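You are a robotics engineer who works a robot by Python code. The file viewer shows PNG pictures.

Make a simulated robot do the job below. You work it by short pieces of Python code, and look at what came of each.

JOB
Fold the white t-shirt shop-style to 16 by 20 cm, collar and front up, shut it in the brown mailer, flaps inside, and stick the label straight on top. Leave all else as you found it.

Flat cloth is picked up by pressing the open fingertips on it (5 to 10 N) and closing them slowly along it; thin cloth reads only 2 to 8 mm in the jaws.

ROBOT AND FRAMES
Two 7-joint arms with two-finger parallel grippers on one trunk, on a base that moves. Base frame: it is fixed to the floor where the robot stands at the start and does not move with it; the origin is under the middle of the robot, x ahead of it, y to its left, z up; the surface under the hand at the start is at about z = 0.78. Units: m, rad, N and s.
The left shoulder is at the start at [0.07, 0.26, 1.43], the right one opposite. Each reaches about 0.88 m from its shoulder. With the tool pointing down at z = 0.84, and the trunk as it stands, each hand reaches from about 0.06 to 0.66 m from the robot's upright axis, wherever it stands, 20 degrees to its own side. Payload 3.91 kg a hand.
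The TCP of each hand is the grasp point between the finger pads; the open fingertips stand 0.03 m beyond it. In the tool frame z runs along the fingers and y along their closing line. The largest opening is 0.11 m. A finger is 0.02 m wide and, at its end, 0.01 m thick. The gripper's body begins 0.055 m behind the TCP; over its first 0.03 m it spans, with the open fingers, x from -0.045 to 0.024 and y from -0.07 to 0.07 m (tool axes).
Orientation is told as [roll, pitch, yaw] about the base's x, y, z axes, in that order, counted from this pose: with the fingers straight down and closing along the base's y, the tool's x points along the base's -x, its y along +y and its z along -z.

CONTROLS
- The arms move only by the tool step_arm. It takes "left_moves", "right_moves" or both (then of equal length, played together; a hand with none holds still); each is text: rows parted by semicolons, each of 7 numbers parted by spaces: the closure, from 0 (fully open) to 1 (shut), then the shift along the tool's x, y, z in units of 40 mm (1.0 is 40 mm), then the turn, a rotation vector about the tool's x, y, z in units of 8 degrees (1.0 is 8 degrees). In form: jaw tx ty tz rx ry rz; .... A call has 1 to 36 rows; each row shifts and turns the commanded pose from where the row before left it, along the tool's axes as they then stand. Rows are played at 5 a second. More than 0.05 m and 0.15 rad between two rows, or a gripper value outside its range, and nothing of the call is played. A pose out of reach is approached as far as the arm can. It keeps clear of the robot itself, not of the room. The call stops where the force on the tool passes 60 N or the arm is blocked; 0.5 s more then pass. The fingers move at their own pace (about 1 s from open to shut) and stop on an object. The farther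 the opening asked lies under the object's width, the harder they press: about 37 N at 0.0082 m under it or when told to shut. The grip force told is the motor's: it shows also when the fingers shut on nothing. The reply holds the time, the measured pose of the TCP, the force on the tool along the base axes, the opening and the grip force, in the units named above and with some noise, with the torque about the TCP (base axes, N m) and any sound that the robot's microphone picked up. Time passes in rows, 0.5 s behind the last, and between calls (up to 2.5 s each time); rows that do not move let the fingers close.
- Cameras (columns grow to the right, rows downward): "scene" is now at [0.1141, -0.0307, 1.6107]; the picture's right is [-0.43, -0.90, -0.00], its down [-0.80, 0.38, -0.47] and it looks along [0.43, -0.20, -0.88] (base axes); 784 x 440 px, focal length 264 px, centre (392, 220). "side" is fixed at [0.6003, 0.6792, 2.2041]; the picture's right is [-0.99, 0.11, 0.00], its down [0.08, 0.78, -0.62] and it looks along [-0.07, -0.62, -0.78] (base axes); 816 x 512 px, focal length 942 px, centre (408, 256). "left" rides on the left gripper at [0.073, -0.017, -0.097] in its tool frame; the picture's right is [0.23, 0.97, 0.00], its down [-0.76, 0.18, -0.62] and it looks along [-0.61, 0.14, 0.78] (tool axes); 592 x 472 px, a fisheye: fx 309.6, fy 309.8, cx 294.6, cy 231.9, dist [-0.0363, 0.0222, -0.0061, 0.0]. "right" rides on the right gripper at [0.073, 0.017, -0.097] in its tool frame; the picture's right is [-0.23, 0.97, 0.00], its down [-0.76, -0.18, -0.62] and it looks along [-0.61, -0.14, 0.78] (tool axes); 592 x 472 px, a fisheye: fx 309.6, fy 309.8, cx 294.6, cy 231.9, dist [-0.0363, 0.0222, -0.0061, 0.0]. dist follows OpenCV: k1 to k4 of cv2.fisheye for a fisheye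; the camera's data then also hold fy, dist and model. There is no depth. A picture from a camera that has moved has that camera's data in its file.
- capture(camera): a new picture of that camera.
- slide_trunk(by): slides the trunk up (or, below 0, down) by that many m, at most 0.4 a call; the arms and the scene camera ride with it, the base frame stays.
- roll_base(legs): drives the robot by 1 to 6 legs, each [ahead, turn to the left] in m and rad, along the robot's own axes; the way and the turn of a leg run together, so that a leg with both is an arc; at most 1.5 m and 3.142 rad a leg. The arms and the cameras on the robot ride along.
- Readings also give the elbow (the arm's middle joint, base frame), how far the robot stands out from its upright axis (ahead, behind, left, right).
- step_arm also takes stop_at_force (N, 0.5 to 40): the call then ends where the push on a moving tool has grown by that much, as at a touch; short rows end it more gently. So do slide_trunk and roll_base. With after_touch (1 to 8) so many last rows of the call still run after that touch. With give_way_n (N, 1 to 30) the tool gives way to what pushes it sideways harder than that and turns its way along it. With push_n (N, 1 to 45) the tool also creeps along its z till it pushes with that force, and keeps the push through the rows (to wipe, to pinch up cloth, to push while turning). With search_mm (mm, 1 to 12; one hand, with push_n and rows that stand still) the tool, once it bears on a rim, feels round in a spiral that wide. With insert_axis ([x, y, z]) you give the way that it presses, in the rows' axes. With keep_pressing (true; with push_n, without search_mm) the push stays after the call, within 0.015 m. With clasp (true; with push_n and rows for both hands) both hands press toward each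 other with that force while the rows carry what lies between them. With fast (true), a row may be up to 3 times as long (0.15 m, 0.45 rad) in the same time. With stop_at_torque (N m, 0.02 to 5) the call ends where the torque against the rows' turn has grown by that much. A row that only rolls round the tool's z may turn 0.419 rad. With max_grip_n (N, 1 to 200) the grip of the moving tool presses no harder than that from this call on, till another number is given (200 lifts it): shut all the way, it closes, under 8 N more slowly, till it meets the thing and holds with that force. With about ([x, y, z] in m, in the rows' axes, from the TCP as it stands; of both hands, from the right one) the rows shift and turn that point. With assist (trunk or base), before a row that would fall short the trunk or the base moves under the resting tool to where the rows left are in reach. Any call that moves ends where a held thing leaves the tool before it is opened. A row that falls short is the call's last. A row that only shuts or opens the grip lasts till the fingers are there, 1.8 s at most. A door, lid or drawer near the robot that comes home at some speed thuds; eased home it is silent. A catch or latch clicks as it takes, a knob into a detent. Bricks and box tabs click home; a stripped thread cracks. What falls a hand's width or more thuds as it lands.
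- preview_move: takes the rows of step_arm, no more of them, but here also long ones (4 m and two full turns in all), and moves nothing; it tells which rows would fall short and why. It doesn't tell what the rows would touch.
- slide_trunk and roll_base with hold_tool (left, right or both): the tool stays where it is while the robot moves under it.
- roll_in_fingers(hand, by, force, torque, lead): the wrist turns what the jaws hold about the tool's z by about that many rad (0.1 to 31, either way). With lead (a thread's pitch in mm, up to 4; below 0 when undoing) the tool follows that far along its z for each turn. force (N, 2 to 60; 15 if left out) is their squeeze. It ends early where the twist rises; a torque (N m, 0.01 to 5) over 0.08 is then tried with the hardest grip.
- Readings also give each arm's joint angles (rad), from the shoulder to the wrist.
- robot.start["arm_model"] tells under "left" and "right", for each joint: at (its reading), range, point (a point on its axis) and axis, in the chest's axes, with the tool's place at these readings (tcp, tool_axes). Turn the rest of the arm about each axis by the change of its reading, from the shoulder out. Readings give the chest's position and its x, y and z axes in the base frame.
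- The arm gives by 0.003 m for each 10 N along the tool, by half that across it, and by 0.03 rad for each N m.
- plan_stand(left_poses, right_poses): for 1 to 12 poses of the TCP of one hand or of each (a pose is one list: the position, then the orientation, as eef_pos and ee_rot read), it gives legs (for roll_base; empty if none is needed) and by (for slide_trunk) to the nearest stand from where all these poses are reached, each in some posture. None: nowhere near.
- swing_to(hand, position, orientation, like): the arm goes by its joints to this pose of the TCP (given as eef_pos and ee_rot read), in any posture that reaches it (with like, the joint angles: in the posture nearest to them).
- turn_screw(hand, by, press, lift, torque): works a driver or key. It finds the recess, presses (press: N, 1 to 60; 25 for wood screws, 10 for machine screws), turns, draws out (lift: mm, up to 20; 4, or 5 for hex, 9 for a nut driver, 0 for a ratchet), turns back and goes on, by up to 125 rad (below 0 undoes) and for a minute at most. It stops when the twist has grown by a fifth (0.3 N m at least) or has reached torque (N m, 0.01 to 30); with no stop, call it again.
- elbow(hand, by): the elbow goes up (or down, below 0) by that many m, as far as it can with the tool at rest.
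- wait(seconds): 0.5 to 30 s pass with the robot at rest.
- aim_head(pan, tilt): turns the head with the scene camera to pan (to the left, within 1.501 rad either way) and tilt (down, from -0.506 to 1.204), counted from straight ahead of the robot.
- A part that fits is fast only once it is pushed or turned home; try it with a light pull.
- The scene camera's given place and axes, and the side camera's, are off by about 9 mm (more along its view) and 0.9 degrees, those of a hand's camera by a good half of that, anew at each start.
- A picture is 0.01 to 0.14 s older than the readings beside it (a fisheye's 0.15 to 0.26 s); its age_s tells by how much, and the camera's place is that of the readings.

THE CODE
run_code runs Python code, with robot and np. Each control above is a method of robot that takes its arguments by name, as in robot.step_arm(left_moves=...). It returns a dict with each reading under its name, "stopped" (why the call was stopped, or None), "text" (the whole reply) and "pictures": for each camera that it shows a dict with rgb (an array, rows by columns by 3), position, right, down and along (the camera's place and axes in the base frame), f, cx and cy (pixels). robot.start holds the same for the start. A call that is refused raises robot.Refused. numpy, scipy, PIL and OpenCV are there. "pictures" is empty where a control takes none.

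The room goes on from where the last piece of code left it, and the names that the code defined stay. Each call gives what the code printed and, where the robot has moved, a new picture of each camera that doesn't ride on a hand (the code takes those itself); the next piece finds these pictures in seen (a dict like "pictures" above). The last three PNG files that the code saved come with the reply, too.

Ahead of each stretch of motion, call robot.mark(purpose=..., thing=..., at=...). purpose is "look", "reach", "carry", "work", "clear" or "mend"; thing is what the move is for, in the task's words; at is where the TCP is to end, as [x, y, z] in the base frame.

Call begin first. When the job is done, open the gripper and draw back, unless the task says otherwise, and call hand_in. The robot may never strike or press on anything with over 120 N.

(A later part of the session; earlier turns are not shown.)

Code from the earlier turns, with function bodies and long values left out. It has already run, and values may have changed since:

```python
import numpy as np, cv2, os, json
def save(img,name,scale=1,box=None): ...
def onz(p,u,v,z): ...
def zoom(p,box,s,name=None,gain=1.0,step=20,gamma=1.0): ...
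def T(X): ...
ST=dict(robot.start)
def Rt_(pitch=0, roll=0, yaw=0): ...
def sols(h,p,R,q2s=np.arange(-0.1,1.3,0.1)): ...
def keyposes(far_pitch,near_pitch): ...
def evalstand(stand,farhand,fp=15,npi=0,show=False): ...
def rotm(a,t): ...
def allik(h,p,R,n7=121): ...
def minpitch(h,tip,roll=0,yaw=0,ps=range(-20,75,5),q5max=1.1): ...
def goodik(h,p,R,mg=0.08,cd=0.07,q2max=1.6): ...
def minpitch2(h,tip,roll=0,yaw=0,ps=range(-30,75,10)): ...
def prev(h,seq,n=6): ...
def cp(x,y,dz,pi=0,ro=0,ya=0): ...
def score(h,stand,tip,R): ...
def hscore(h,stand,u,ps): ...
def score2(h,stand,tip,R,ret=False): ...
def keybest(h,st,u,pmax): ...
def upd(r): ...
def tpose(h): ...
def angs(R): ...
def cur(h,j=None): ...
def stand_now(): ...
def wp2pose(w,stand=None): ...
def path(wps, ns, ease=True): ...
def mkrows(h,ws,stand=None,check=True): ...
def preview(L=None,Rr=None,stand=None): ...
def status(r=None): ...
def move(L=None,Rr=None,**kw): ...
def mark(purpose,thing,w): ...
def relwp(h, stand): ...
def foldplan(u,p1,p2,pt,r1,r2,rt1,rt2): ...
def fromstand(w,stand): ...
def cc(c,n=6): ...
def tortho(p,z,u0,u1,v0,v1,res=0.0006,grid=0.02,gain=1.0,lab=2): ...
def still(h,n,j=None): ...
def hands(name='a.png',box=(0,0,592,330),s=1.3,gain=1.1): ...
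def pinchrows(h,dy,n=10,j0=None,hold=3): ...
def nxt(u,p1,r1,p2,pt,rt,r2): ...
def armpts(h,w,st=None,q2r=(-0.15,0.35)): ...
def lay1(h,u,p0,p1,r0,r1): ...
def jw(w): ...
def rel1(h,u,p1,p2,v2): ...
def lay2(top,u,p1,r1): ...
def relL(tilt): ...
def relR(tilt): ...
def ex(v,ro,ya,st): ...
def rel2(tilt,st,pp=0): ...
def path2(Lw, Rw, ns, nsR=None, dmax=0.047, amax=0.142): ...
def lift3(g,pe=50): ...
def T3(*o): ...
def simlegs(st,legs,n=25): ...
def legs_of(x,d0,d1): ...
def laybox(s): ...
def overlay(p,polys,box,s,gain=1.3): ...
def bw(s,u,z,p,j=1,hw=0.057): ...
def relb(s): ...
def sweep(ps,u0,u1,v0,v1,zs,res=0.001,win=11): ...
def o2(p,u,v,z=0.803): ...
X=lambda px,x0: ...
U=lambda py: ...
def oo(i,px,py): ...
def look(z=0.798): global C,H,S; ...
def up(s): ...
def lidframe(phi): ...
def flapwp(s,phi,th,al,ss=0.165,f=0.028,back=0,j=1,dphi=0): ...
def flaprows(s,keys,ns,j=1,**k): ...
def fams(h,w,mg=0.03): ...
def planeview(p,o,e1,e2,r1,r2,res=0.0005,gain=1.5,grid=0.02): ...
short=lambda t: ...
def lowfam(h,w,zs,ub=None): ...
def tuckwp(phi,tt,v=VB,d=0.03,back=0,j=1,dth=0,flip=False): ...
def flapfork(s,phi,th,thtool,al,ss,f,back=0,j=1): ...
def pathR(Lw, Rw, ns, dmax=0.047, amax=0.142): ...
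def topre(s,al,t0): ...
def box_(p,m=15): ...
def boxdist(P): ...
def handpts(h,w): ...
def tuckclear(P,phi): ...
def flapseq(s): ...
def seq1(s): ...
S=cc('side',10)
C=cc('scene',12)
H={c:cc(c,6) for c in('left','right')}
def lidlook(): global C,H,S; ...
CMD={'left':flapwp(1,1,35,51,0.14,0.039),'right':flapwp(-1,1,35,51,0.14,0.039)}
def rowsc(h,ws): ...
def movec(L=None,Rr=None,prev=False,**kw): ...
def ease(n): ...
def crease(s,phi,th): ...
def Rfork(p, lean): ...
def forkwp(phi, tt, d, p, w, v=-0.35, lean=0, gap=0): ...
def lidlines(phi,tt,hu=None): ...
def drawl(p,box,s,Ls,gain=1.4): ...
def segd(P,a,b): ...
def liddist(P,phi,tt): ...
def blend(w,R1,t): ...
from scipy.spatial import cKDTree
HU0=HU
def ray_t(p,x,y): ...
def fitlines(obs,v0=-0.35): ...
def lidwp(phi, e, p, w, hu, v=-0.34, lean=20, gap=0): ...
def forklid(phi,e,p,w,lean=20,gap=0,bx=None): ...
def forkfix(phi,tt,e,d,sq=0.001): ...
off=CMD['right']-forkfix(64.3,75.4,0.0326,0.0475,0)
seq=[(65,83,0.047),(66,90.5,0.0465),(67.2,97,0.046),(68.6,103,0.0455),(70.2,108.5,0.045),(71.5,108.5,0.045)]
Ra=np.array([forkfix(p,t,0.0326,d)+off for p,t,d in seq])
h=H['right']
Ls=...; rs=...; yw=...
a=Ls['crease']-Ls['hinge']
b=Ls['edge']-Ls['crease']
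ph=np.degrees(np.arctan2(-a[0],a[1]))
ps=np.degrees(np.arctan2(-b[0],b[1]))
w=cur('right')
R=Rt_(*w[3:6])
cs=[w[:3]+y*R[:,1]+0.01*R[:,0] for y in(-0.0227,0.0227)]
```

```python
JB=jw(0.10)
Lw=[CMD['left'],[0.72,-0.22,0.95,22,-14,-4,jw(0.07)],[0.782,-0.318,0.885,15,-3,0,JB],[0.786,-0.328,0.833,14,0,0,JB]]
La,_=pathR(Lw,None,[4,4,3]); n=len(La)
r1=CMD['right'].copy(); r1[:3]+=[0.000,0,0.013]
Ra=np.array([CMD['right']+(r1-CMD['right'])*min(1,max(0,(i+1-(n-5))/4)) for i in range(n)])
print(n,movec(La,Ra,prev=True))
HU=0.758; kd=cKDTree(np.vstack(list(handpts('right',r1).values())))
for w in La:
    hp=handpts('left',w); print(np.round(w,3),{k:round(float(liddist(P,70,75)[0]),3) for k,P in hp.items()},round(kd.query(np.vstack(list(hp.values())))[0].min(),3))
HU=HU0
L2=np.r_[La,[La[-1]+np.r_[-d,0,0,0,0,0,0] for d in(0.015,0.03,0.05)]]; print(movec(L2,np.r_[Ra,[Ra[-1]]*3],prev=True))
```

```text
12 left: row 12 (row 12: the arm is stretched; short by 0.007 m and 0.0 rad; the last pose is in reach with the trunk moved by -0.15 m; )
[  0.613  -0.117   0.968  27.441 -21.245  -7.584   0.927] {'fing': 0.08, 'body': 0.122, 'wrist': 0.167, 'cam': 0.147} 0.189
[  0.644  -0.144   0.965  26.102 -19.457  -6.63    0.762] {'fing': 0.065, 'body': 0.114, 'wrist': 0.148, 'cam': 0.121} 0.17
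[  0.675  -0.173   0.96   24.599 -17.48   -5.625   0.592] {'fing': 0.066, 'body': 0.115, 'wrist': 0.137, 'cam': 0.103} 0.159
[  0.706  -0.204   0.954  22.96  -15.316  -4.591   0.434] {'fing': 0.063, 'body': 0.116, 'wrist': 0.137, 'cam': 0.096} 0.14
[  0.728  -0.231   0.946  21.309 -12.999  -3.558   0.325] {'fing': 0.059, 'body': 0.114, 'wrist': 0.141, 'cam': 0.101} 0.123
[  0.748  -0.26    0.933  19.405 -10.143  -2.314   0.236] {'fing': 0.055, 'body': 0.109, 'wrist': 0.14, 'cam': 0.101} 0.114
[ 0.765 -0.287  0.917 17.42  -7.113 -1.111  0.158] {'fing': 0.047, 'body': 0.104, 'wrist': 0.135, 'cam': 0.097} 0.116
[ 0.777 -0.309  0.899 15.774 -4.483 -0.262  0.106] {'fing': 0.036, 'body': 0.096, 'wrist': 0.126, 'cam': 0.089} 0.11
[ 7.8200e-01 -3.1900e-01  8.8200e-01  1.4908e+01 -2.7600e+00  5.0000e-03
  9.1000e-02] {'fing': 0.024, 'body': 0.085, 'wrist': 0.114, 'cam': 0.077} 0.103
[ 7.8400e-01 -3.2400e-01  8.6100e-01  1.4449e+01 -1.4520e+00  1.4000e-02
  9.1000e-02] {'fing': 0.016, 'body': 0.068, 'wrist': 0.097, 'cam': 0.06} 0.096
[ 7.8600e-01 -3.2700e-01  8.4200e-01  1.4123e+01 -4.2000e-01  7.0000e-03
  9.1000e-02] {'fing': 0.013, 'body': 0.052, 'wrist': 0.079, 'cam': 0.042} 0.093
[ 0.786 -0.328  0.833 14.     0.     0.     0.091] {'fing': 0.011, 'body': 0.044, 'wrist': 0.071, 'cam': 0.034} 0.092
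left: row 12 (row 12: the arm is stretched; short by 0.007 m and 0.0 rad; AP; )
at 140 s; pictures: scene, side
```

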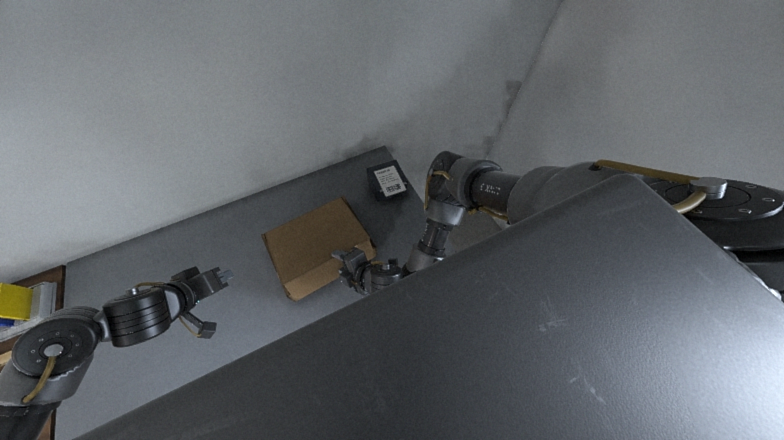

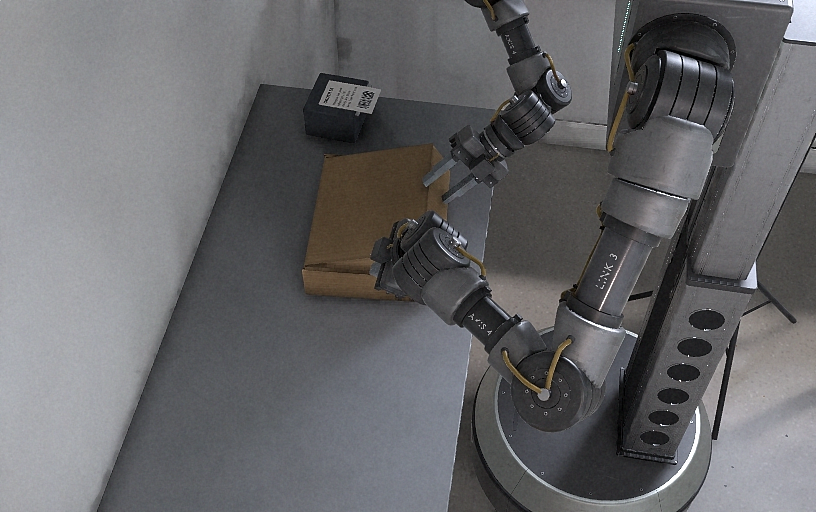

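```python
Lw=[CMD['left'],[0.72,-0.22,0.95,25,-14,-4,jw(0.07)],[0.778,-0.313,0.885,22,-4,0,JB],[0.785,-0.322,0.834,21,-2,0,JB]]
La,_=pathR(Lw,None,[4,4,3]); n=len(La)
Ra=np.array([CMD['right']+(r1-CMD['right'])*min(1,max(0,(i+1-(n-5))/4)) for i in range(n)])
pv=movec(La,Ra,prev=True); print(n,pv)
HU=0.758; print([{k:round(float(liddist(P,70,75)[0]),3) for k,P in handpts('left',w).items()} for w in La[-3:]]); HU=HU0
if pv.startswith('every'):
    mark('mend','brown mailer',La[-1]); r=movec(La,Ra); lidlook()
    save(np.hstack([zoom(C,(240,180,390,320),6,gain=1.7,step=10),zoom(S,(285,90,485,315),840/225,gain=1.4,step=10)[:840]]),'b.png')
```

```text
12 every row is in reach
[{'fing': 0.013, 'body': 0.057, 'wrist': 0.082, 'cam': 0.042}, {'fing': 0.008, 'body': 0.041, 'wrist': 0.066, 'cam': 0.025}, {'fing': 0.006, 'body': 0.034, 'wrist': 0.058, 'cam': 0.018}]
left [ 0.7852 -0.3225  0.8344] [21.1 -2.3 -0.1] w 0.101 g 0.3 F [1.4 0.1 1.2] q [ 0.84 -0.15 -1.06  0.49 -0.5  -0.76  1.43] el [ 0.5  -0.15  1.2 ]
right [ 0.5385 -0.3547  0.9116] [ 44.6  29.  111. ] w 0.0454 g 0.1 F [-0.9  0.1  0.9] q [ 0.84  0.23 -2.42  1.84  1.27 -1.11 -0.49] el [ 0.46 -0.66  1.16]
{"left joints allow a turn about the tool's z of": [5.76, -1.92], "right joints allow a turn about the tool's z of": [4.538, -2.618]}
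t 142.9
at 143 s; pictures: scene, side, a.png, c.png, b.png
```

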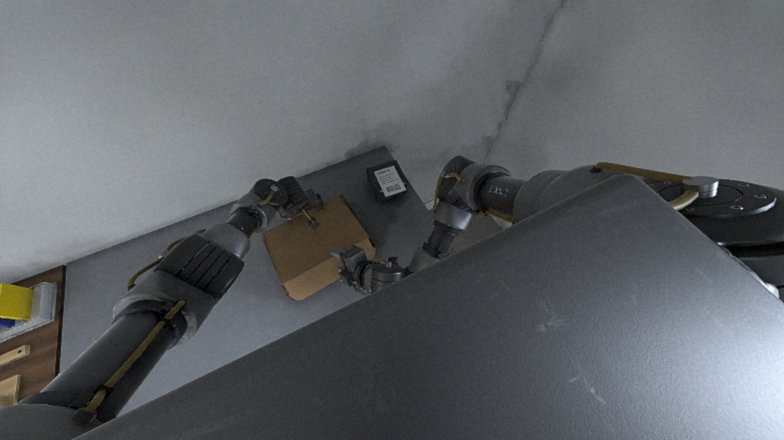

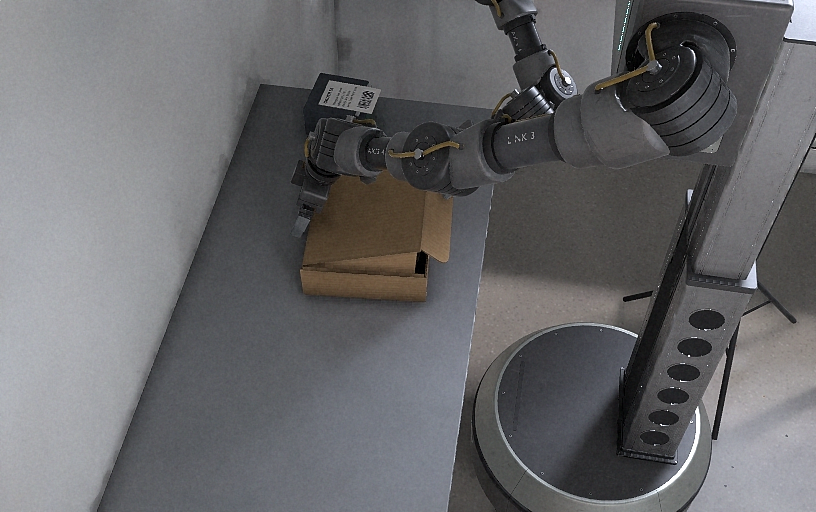

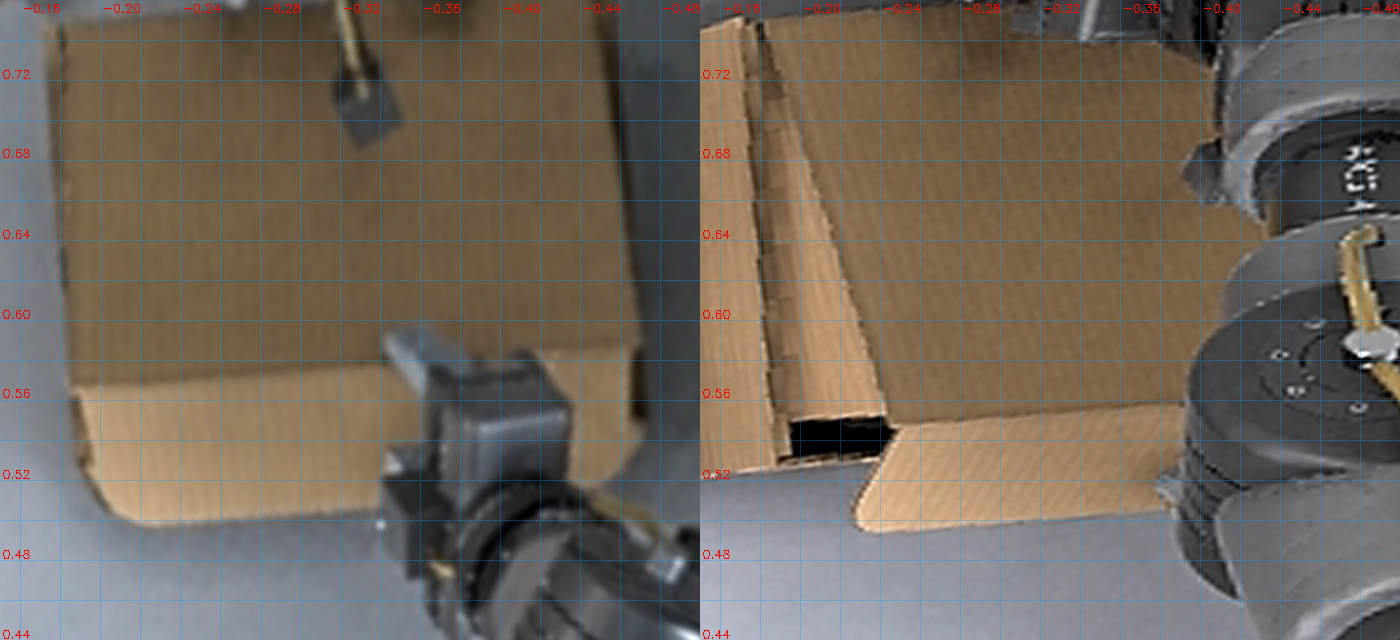

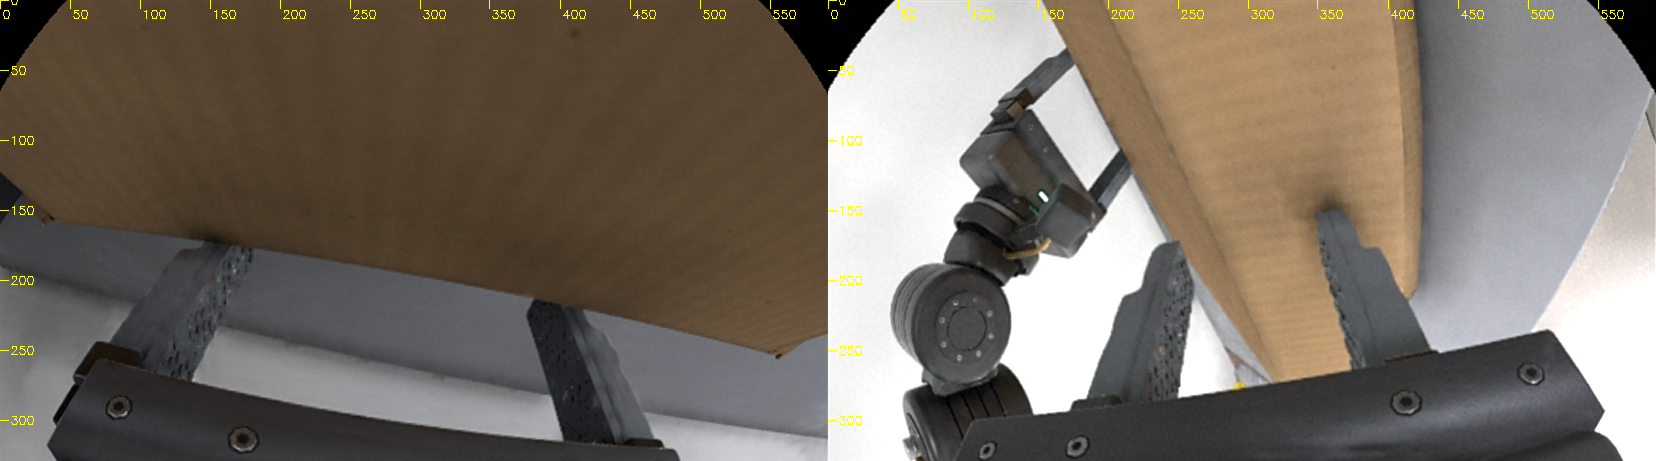

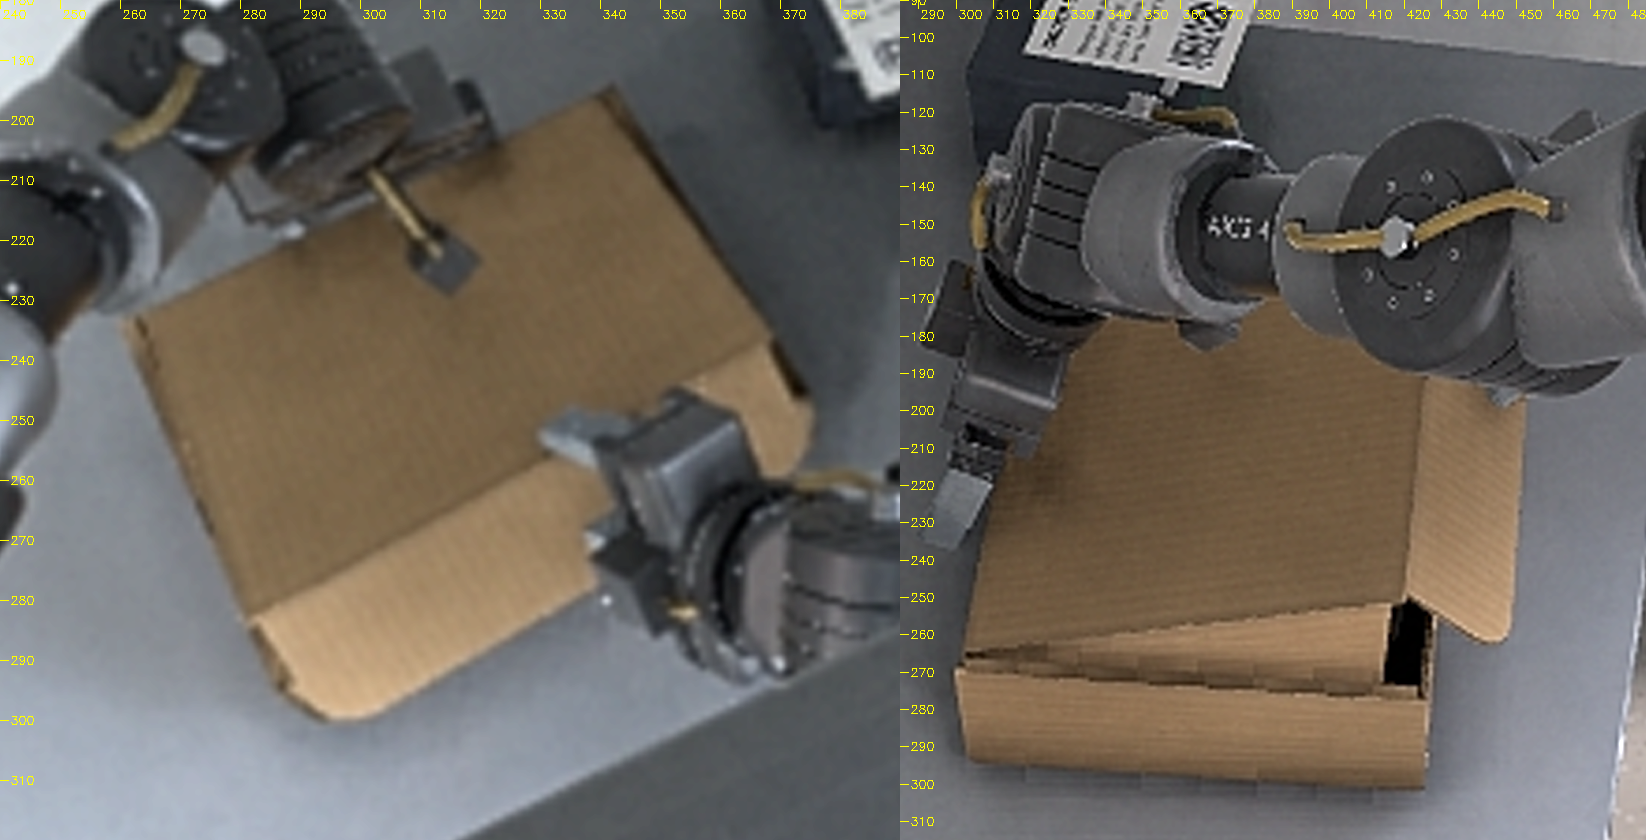

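```python
save(zoom(H['right'],(100,0,492,300),3.2,gain=1.3,step=20),'c.png'); save(zoom(S,(290,185,470,310),7,gain=1.5,step=10),'a.png'); save(zoom(C,(250,185,390,310),8,gain=1.6,step=10),'b.png')
```

```text
at 143 s; pictures: c.png, a.png, b.png
```

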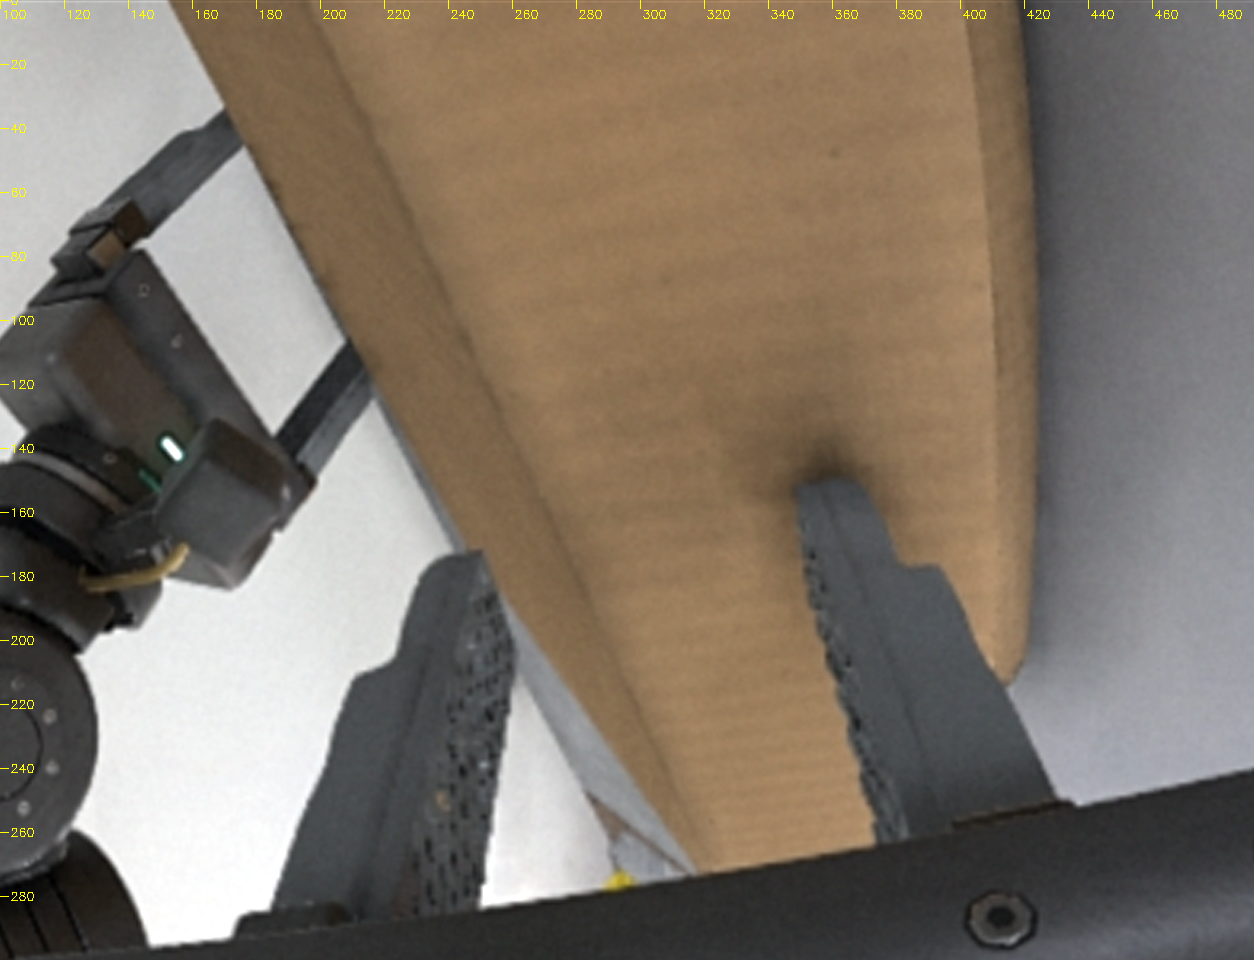

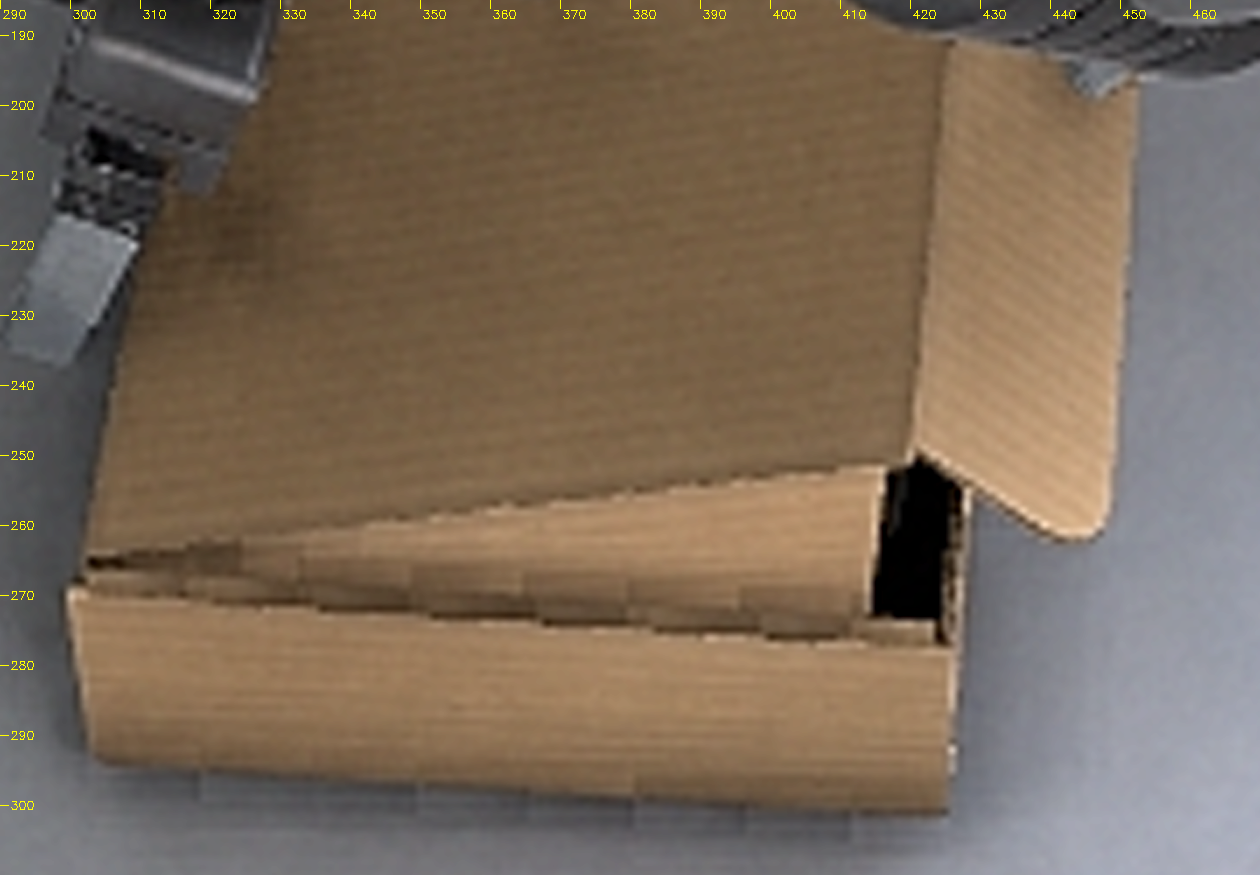

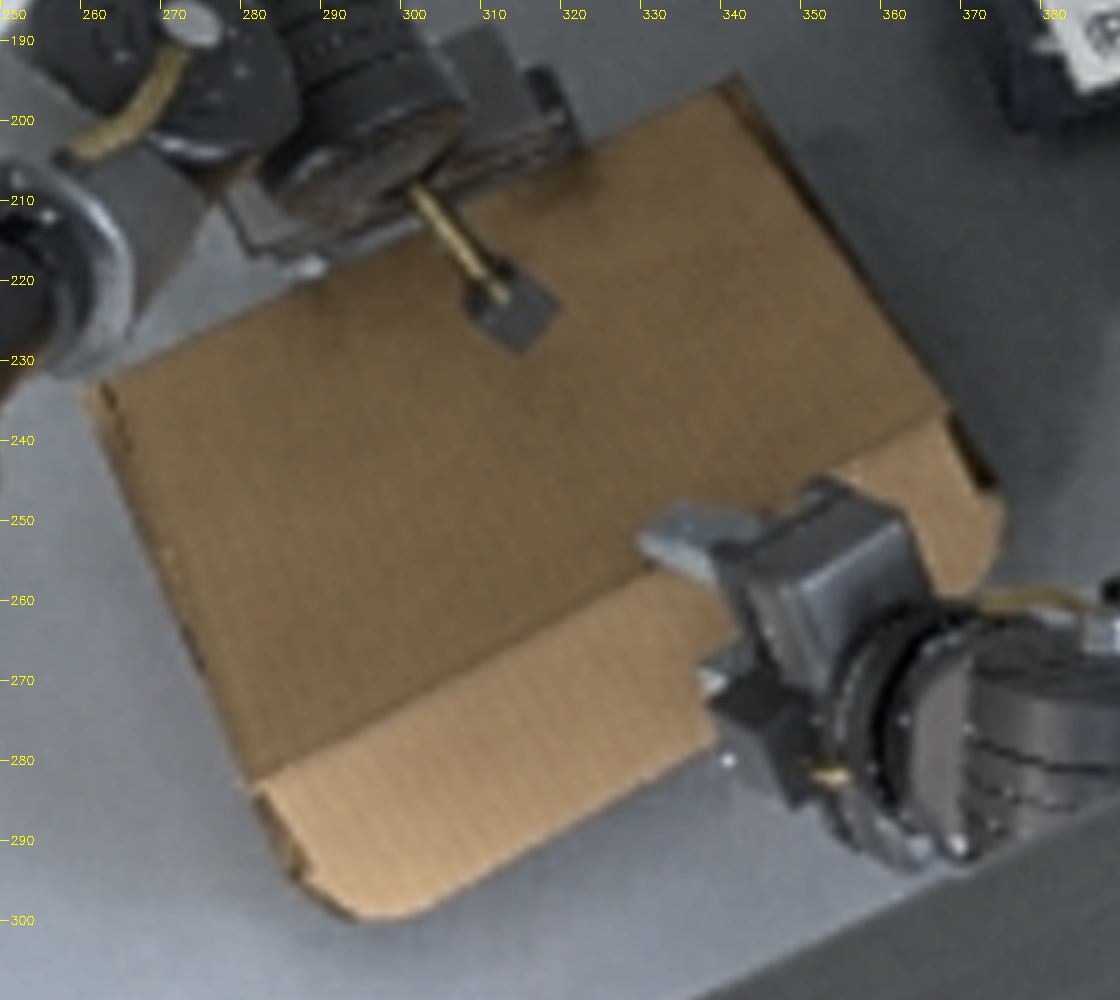

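```python
h=H['right']; hl=H['left']
yw,Ls,rs=fitlines({'crease':[(S,425,193),(S,420.5,248),(C,283,283),(C,330,256.5),(C,365,237),(h,197,0),(h,256,125),(h,318,270)],
 'edge':[(S,452.5,200),(S,449,255),(C,305,297.5),(C,337,279),(h,402.5,5),(h,409.5,90),(h,412,160)],
 'hinge':[(S,302.5,260),(S,309,222),(C,267,231),(C,338,196.5),(h,153,2),(h,244,168),(hl,60,159),(hl,300,194),(hl,540,248)],
 },v0=-0.364)
print(yw,Ls,rs)
a=Ls['crease']-Ls['hinge']; b=Ls['edge']-Ls['crease']
ph=np.degrees(np.arctan2(-a[0],a[1])); ps=np.degrees(np.arctan2(-b[0],b[1])); print(np.linalg.norm(a),ph,np.linalg.norm(b),ps-ph)
w=cur('right'); R=Rt_(*w[3:6]); cs=[w[:3]+y*R[:,1]+0.01*R[:,0] for y in(-0.0227,0.0227)]; print(np.round(cs,4))
for c in cs:
    d=c[[0,2]]-Ls['crease']; ec,ni=lidframe(ph); print('s,n',np.round([d@ec[[0,2]],d@ni[[0,2]]],4))
print('front-left top',T3((S,425.5,277.3),(C,285.5,294)),'rear-left top',T3((S,299.6,269),(C,260,233.5)),'lid corner',T3((S,419.5,251),(C,281,284)))
```

```text
4.807429566110488 {'crease': array([0.5541, 0.9174]), 'edge': array([0.5034, 0.8739]), 'hinge': array([0.7652, 0.855 ])} [-0.1  0.5  1.1 -0.5 -1.2  1.3  1.2 -2.1 -0.3 -0.4  0.8  0.9 -0.1 -0.6
 -0.4 -0.9 -1.9  1.8  1.8 -0.7 -1.5  0.6  0.4 -0.2]
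0.22012943919430672 73.53261019162787 0.06680374241013752 57.09659277046461
[[ 0.5561 -0.3642  0.9262]
 [ 0.526  -0.364   0.8923]]
s,n [ 0.0006 -0.0091]
s,n [0.0199 0.032 ]
front-left top (array([ 0.529, -0.188,  0.858]), array([0.0015, 0.0015])) rear-left top (array([ 0.752, -0.172,  0.854]), array([0.0009, 0.0009])) lid corner (array([ 0.541, -0.198,  0.915]), array([0.0005, 0.0005]))
at 143 s; pictures: none, as the robot has not moved
```

```python
l0=CMD['left'].copy(); r0=CMD['right'].copy()
La=np.array([l0+np.r_[-0.0205*k/4,0,0,0,0,0,0] for k in range(1,5)]); Ra=np.array([r0+np.r_[0,0,0.004*k/4,0,0,0,0] for k in range(1,5)])
mark('work','brown mailer',La[-1]); r=movec(La,Ra,stop_at_force=12)
def prof():
    global S,C,H
    S=cc('side',10); C=cc('scene',10); H={c:cc(c,4) for c in('left','right')}
    save(zoom(H['right'],(100,0,492,300),3.2,gain=1.3,step=20),'c.png'); save(zoom(S,(290,185,480,315),7,gain=1.5,step=10),'a.png'); save(zoom(C,(250,190,390,315),8,gain=1.6,step=10),'b.png')
prof()
```

```text
left [ 0.7659 -0.3214  0.8371] [21.5 -2.5  0.7] w 0.101 g 0.1 F [5.  0.3 4.5] q [ 0.78 -0.07 -1.06  0.7  -0.54 -0.86  1.52] el [ 0.49 -0.12  1.18]
right [ 0.5362 -0.3549  0.9152] [ 44.4  29.  110.9] w 0.0457 g 1.8 F [-4.1 -0.   0.5] q [ 0.76  0.29 -2.29  1.87  1.23 -1.07 -0.59] el [ 0.44 -0.68  1.15]
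{"left joints allow a turn about the tool's z of": [5.934, -1.92], "right joints allow a turn about the tool's z of": [4.538, -2.618]}
t 144.3
at 144 s; pictures: scene, side, c.png, a.png, b.png
```

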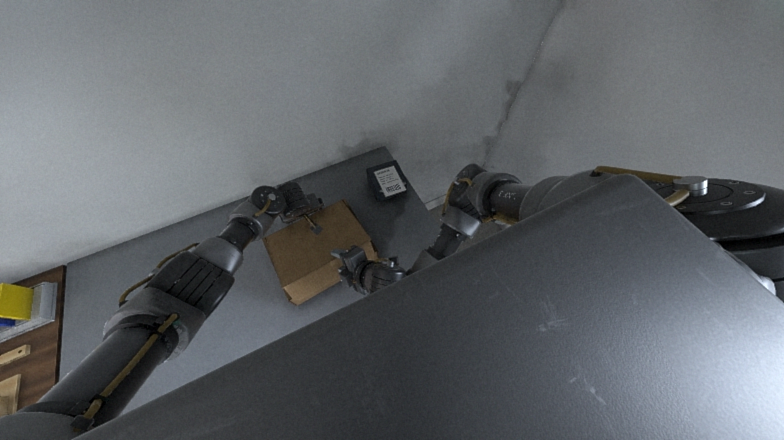

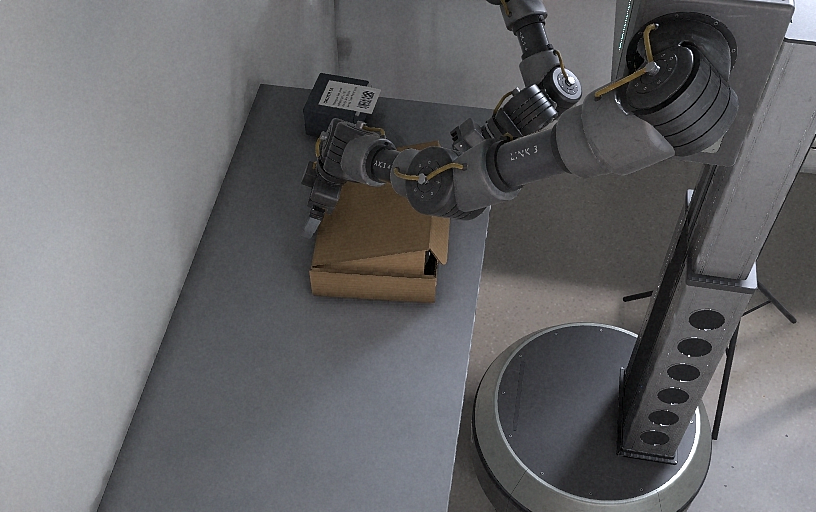

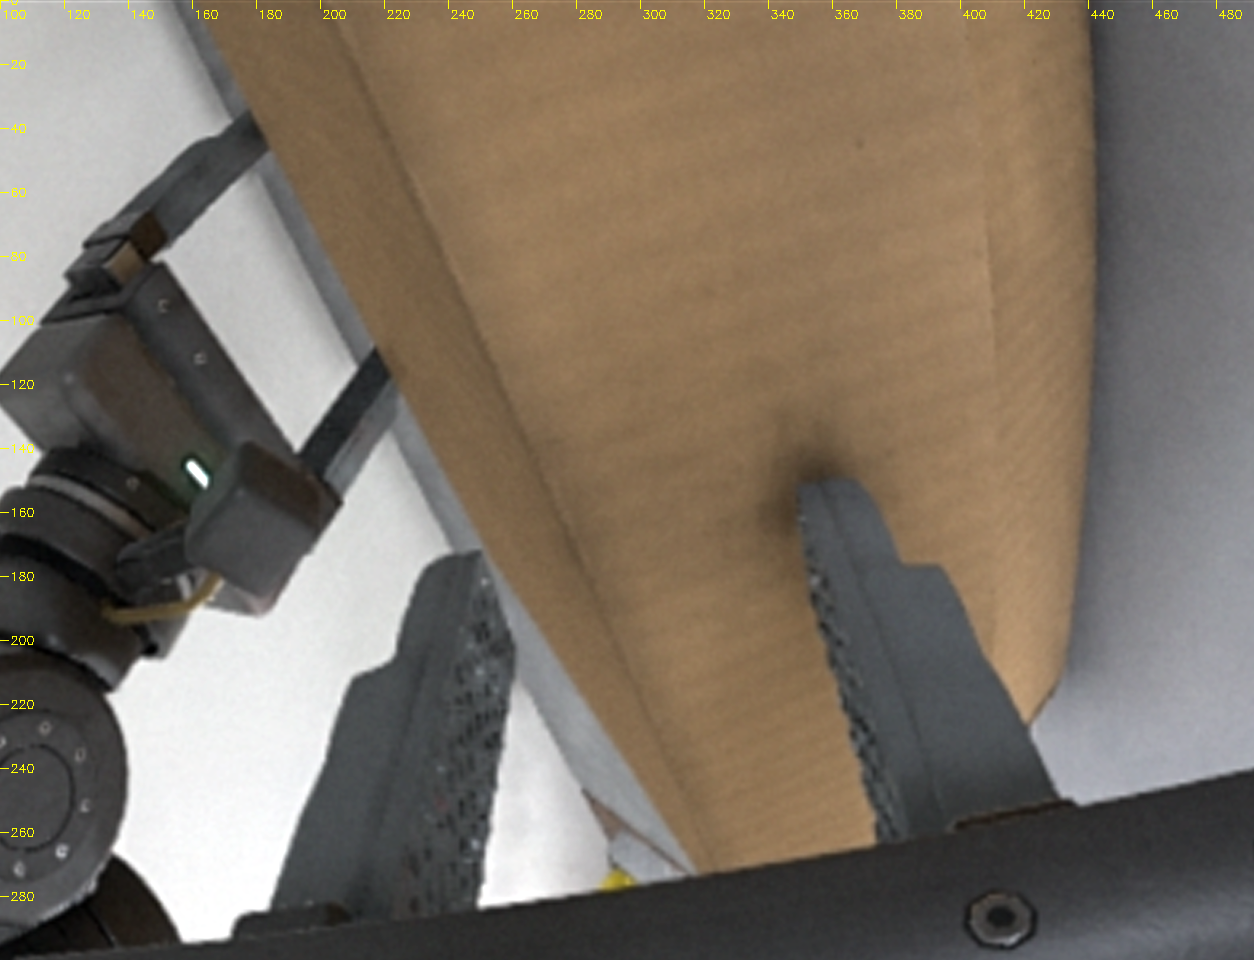

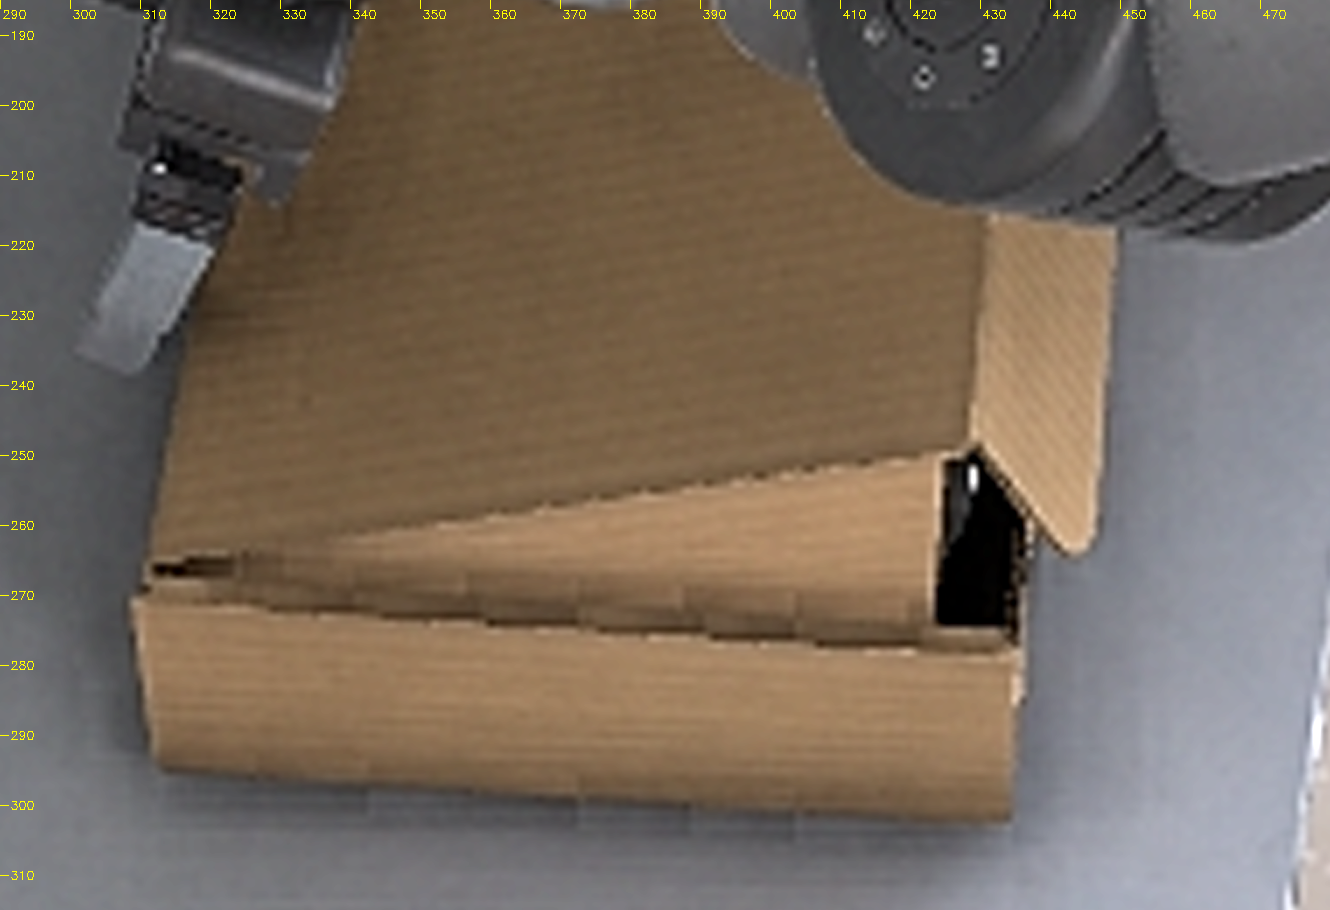

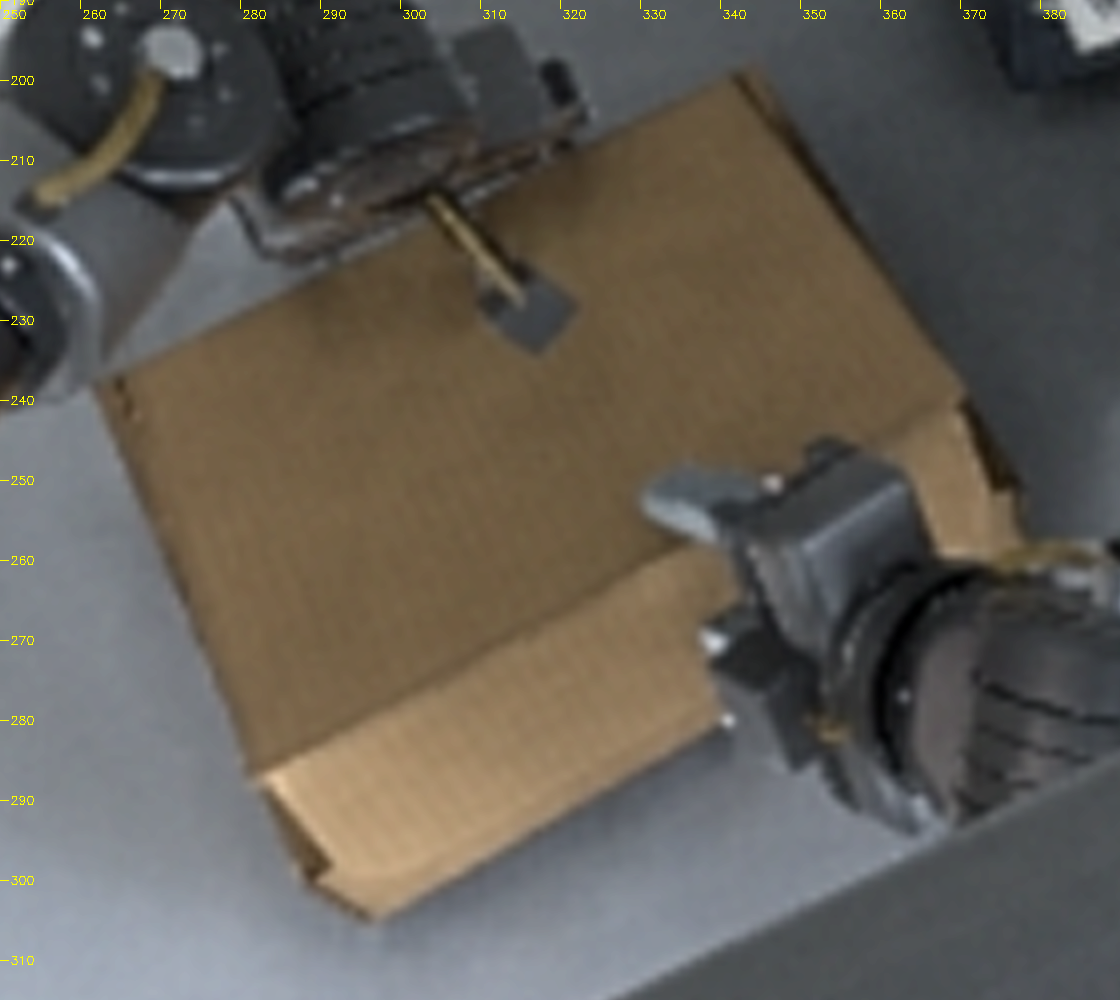

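```python
h=H['right']; hl=H['left']
def report(yw,Ls,rs):
    print(round(yw,2),Ls,np.abs(rs).max())
    a=Ls['crease']-Ls['hinge']; b=Ls['edge']-Ls['crease']
    ph=np.degrees(np.arctan2(-a[0],a[1])); ps=np.degrees(np.arctan2(-b[0],b[1]))%360; print('L %.4f phi %.1f flap %.4f tt %.1f'%(np.linalg.norm(a),ph,np.linalg.norm(b),ps-ph))
    w=cur('right'); R=Rt_(*w[3:6]); g=ST['right_gripper_width']/2
    for y in(-g,g):
        c=w[:3]+y*R[:,1]+0.01*R[:,0]; d=c[[0,2]]-Ls['crease']; ec,ni=lidframe(ph); print(np.round(c,4),'s,n',np.round([d@ec[[0,2]],d@ni[[0,2]]],4))
report(*fitlines({'crease':[(S,430.5,218),(S,428.5,247),(C,285,286),(C,330,261),(C,368,240.3),(h,205,0),(h,259,125),(h,321,270)],
 'edge':[(S,449.3,220),(S,446.3,258),(C,300,298),(C,337,279),(h,403,20),(h,409,90),(h,411,160)],
 'hinge':[(S,311.5,262),(S,316,235),(C,270,235),(C,340,200.3),(h,163,2),(h,250,168)]},v0=-0.364))
print('front-left top',T3((S,434.8,278.5),(C,287.5,298.5)),'lid corner',T3((S,428,249.3),(C,281.5,287.3)))
print(T(ST['right_torque']),T(ST['left_torque']))
```

```text
4.25 {'crease': array([0.5386, 0.9254]), 'edge': array([0.5066, 0.8693]), 'hinge': array([0.7469, 0.8552])} 3.3
L 0.2198 phi 71.4 flap 0.0646 tt 78.9
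[ 0.554  -0.3644  0.9298] s,n [-0.0132 -0.0091]
[ 0.5235 -0.3642  0.8958] s,n [0.0048 0.0329]
front-left top (array([ 0.514, -0.188,  0.857]), array([0.0025, 0.0025])) lid corner (array([ 0.527, -0.199,  0.923]), array([0.0006, 0.0006]))
[-0.04947437  0.14195875 -0.04      ] [-0.24800924 -0.07868554  0.29      ]
at 144 s; pictures: none, as the robot has not moved
```

```python
l0=CMD['left'].copy(); r0=CMD['right'].copy()
La=np.array([l0+np.r_[-0.017*k,0,0,0,0,0,0] for k in(0.2,0.45,0.72,1)]); Ra=np.array([r0+np.r_[0,0,0.005*k,0,0,0,0] for k in(0.45,0.8,1,1)])
mark('work','brown mailer',La[-1]); r=movec(La,Ra,stop_at_force=8); prof()
```

```text
STOPPED: stopped in row 3 (left hand): the force on the tool changed by as much as was asked; the commanded pose now lies on the row's line, as far along as the tool got
left [ 0.7634 -0.3211  0.8375] [21.6 -2.5  1. ] w 0.101 g 0.5 F [ 2.1 -0.   0.2] q [ 0.78 -0.06 -1.06  0.73 -0.54 -0.88  1.53] el [ 0.49 -0.12  1.17]
right [ 0.5357 -0.3549  0.9184] [ 44.1  29.  110.8] w 0.0455 g 1.0 F [-2.5  0.8  1.2] q [ 0.74  0.31 -2.24  1.88  1.21 -1.06 -0.63] el [ 0.44 -0.68  1.14]
{"left joints allow a turn about the tool's z of": [5.934, -1.92], "right joints allow a turn about the tool's z of": [4.538, -2.443], 'stopped in row 3 (left hand)': "the force on the tool changed by as much as was asked; the commanded pose now lies on the row's line, as far along as the tool got"}
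t 145.4
at 145 s; pictures: scene, side, c.png, a.png, b.png
```

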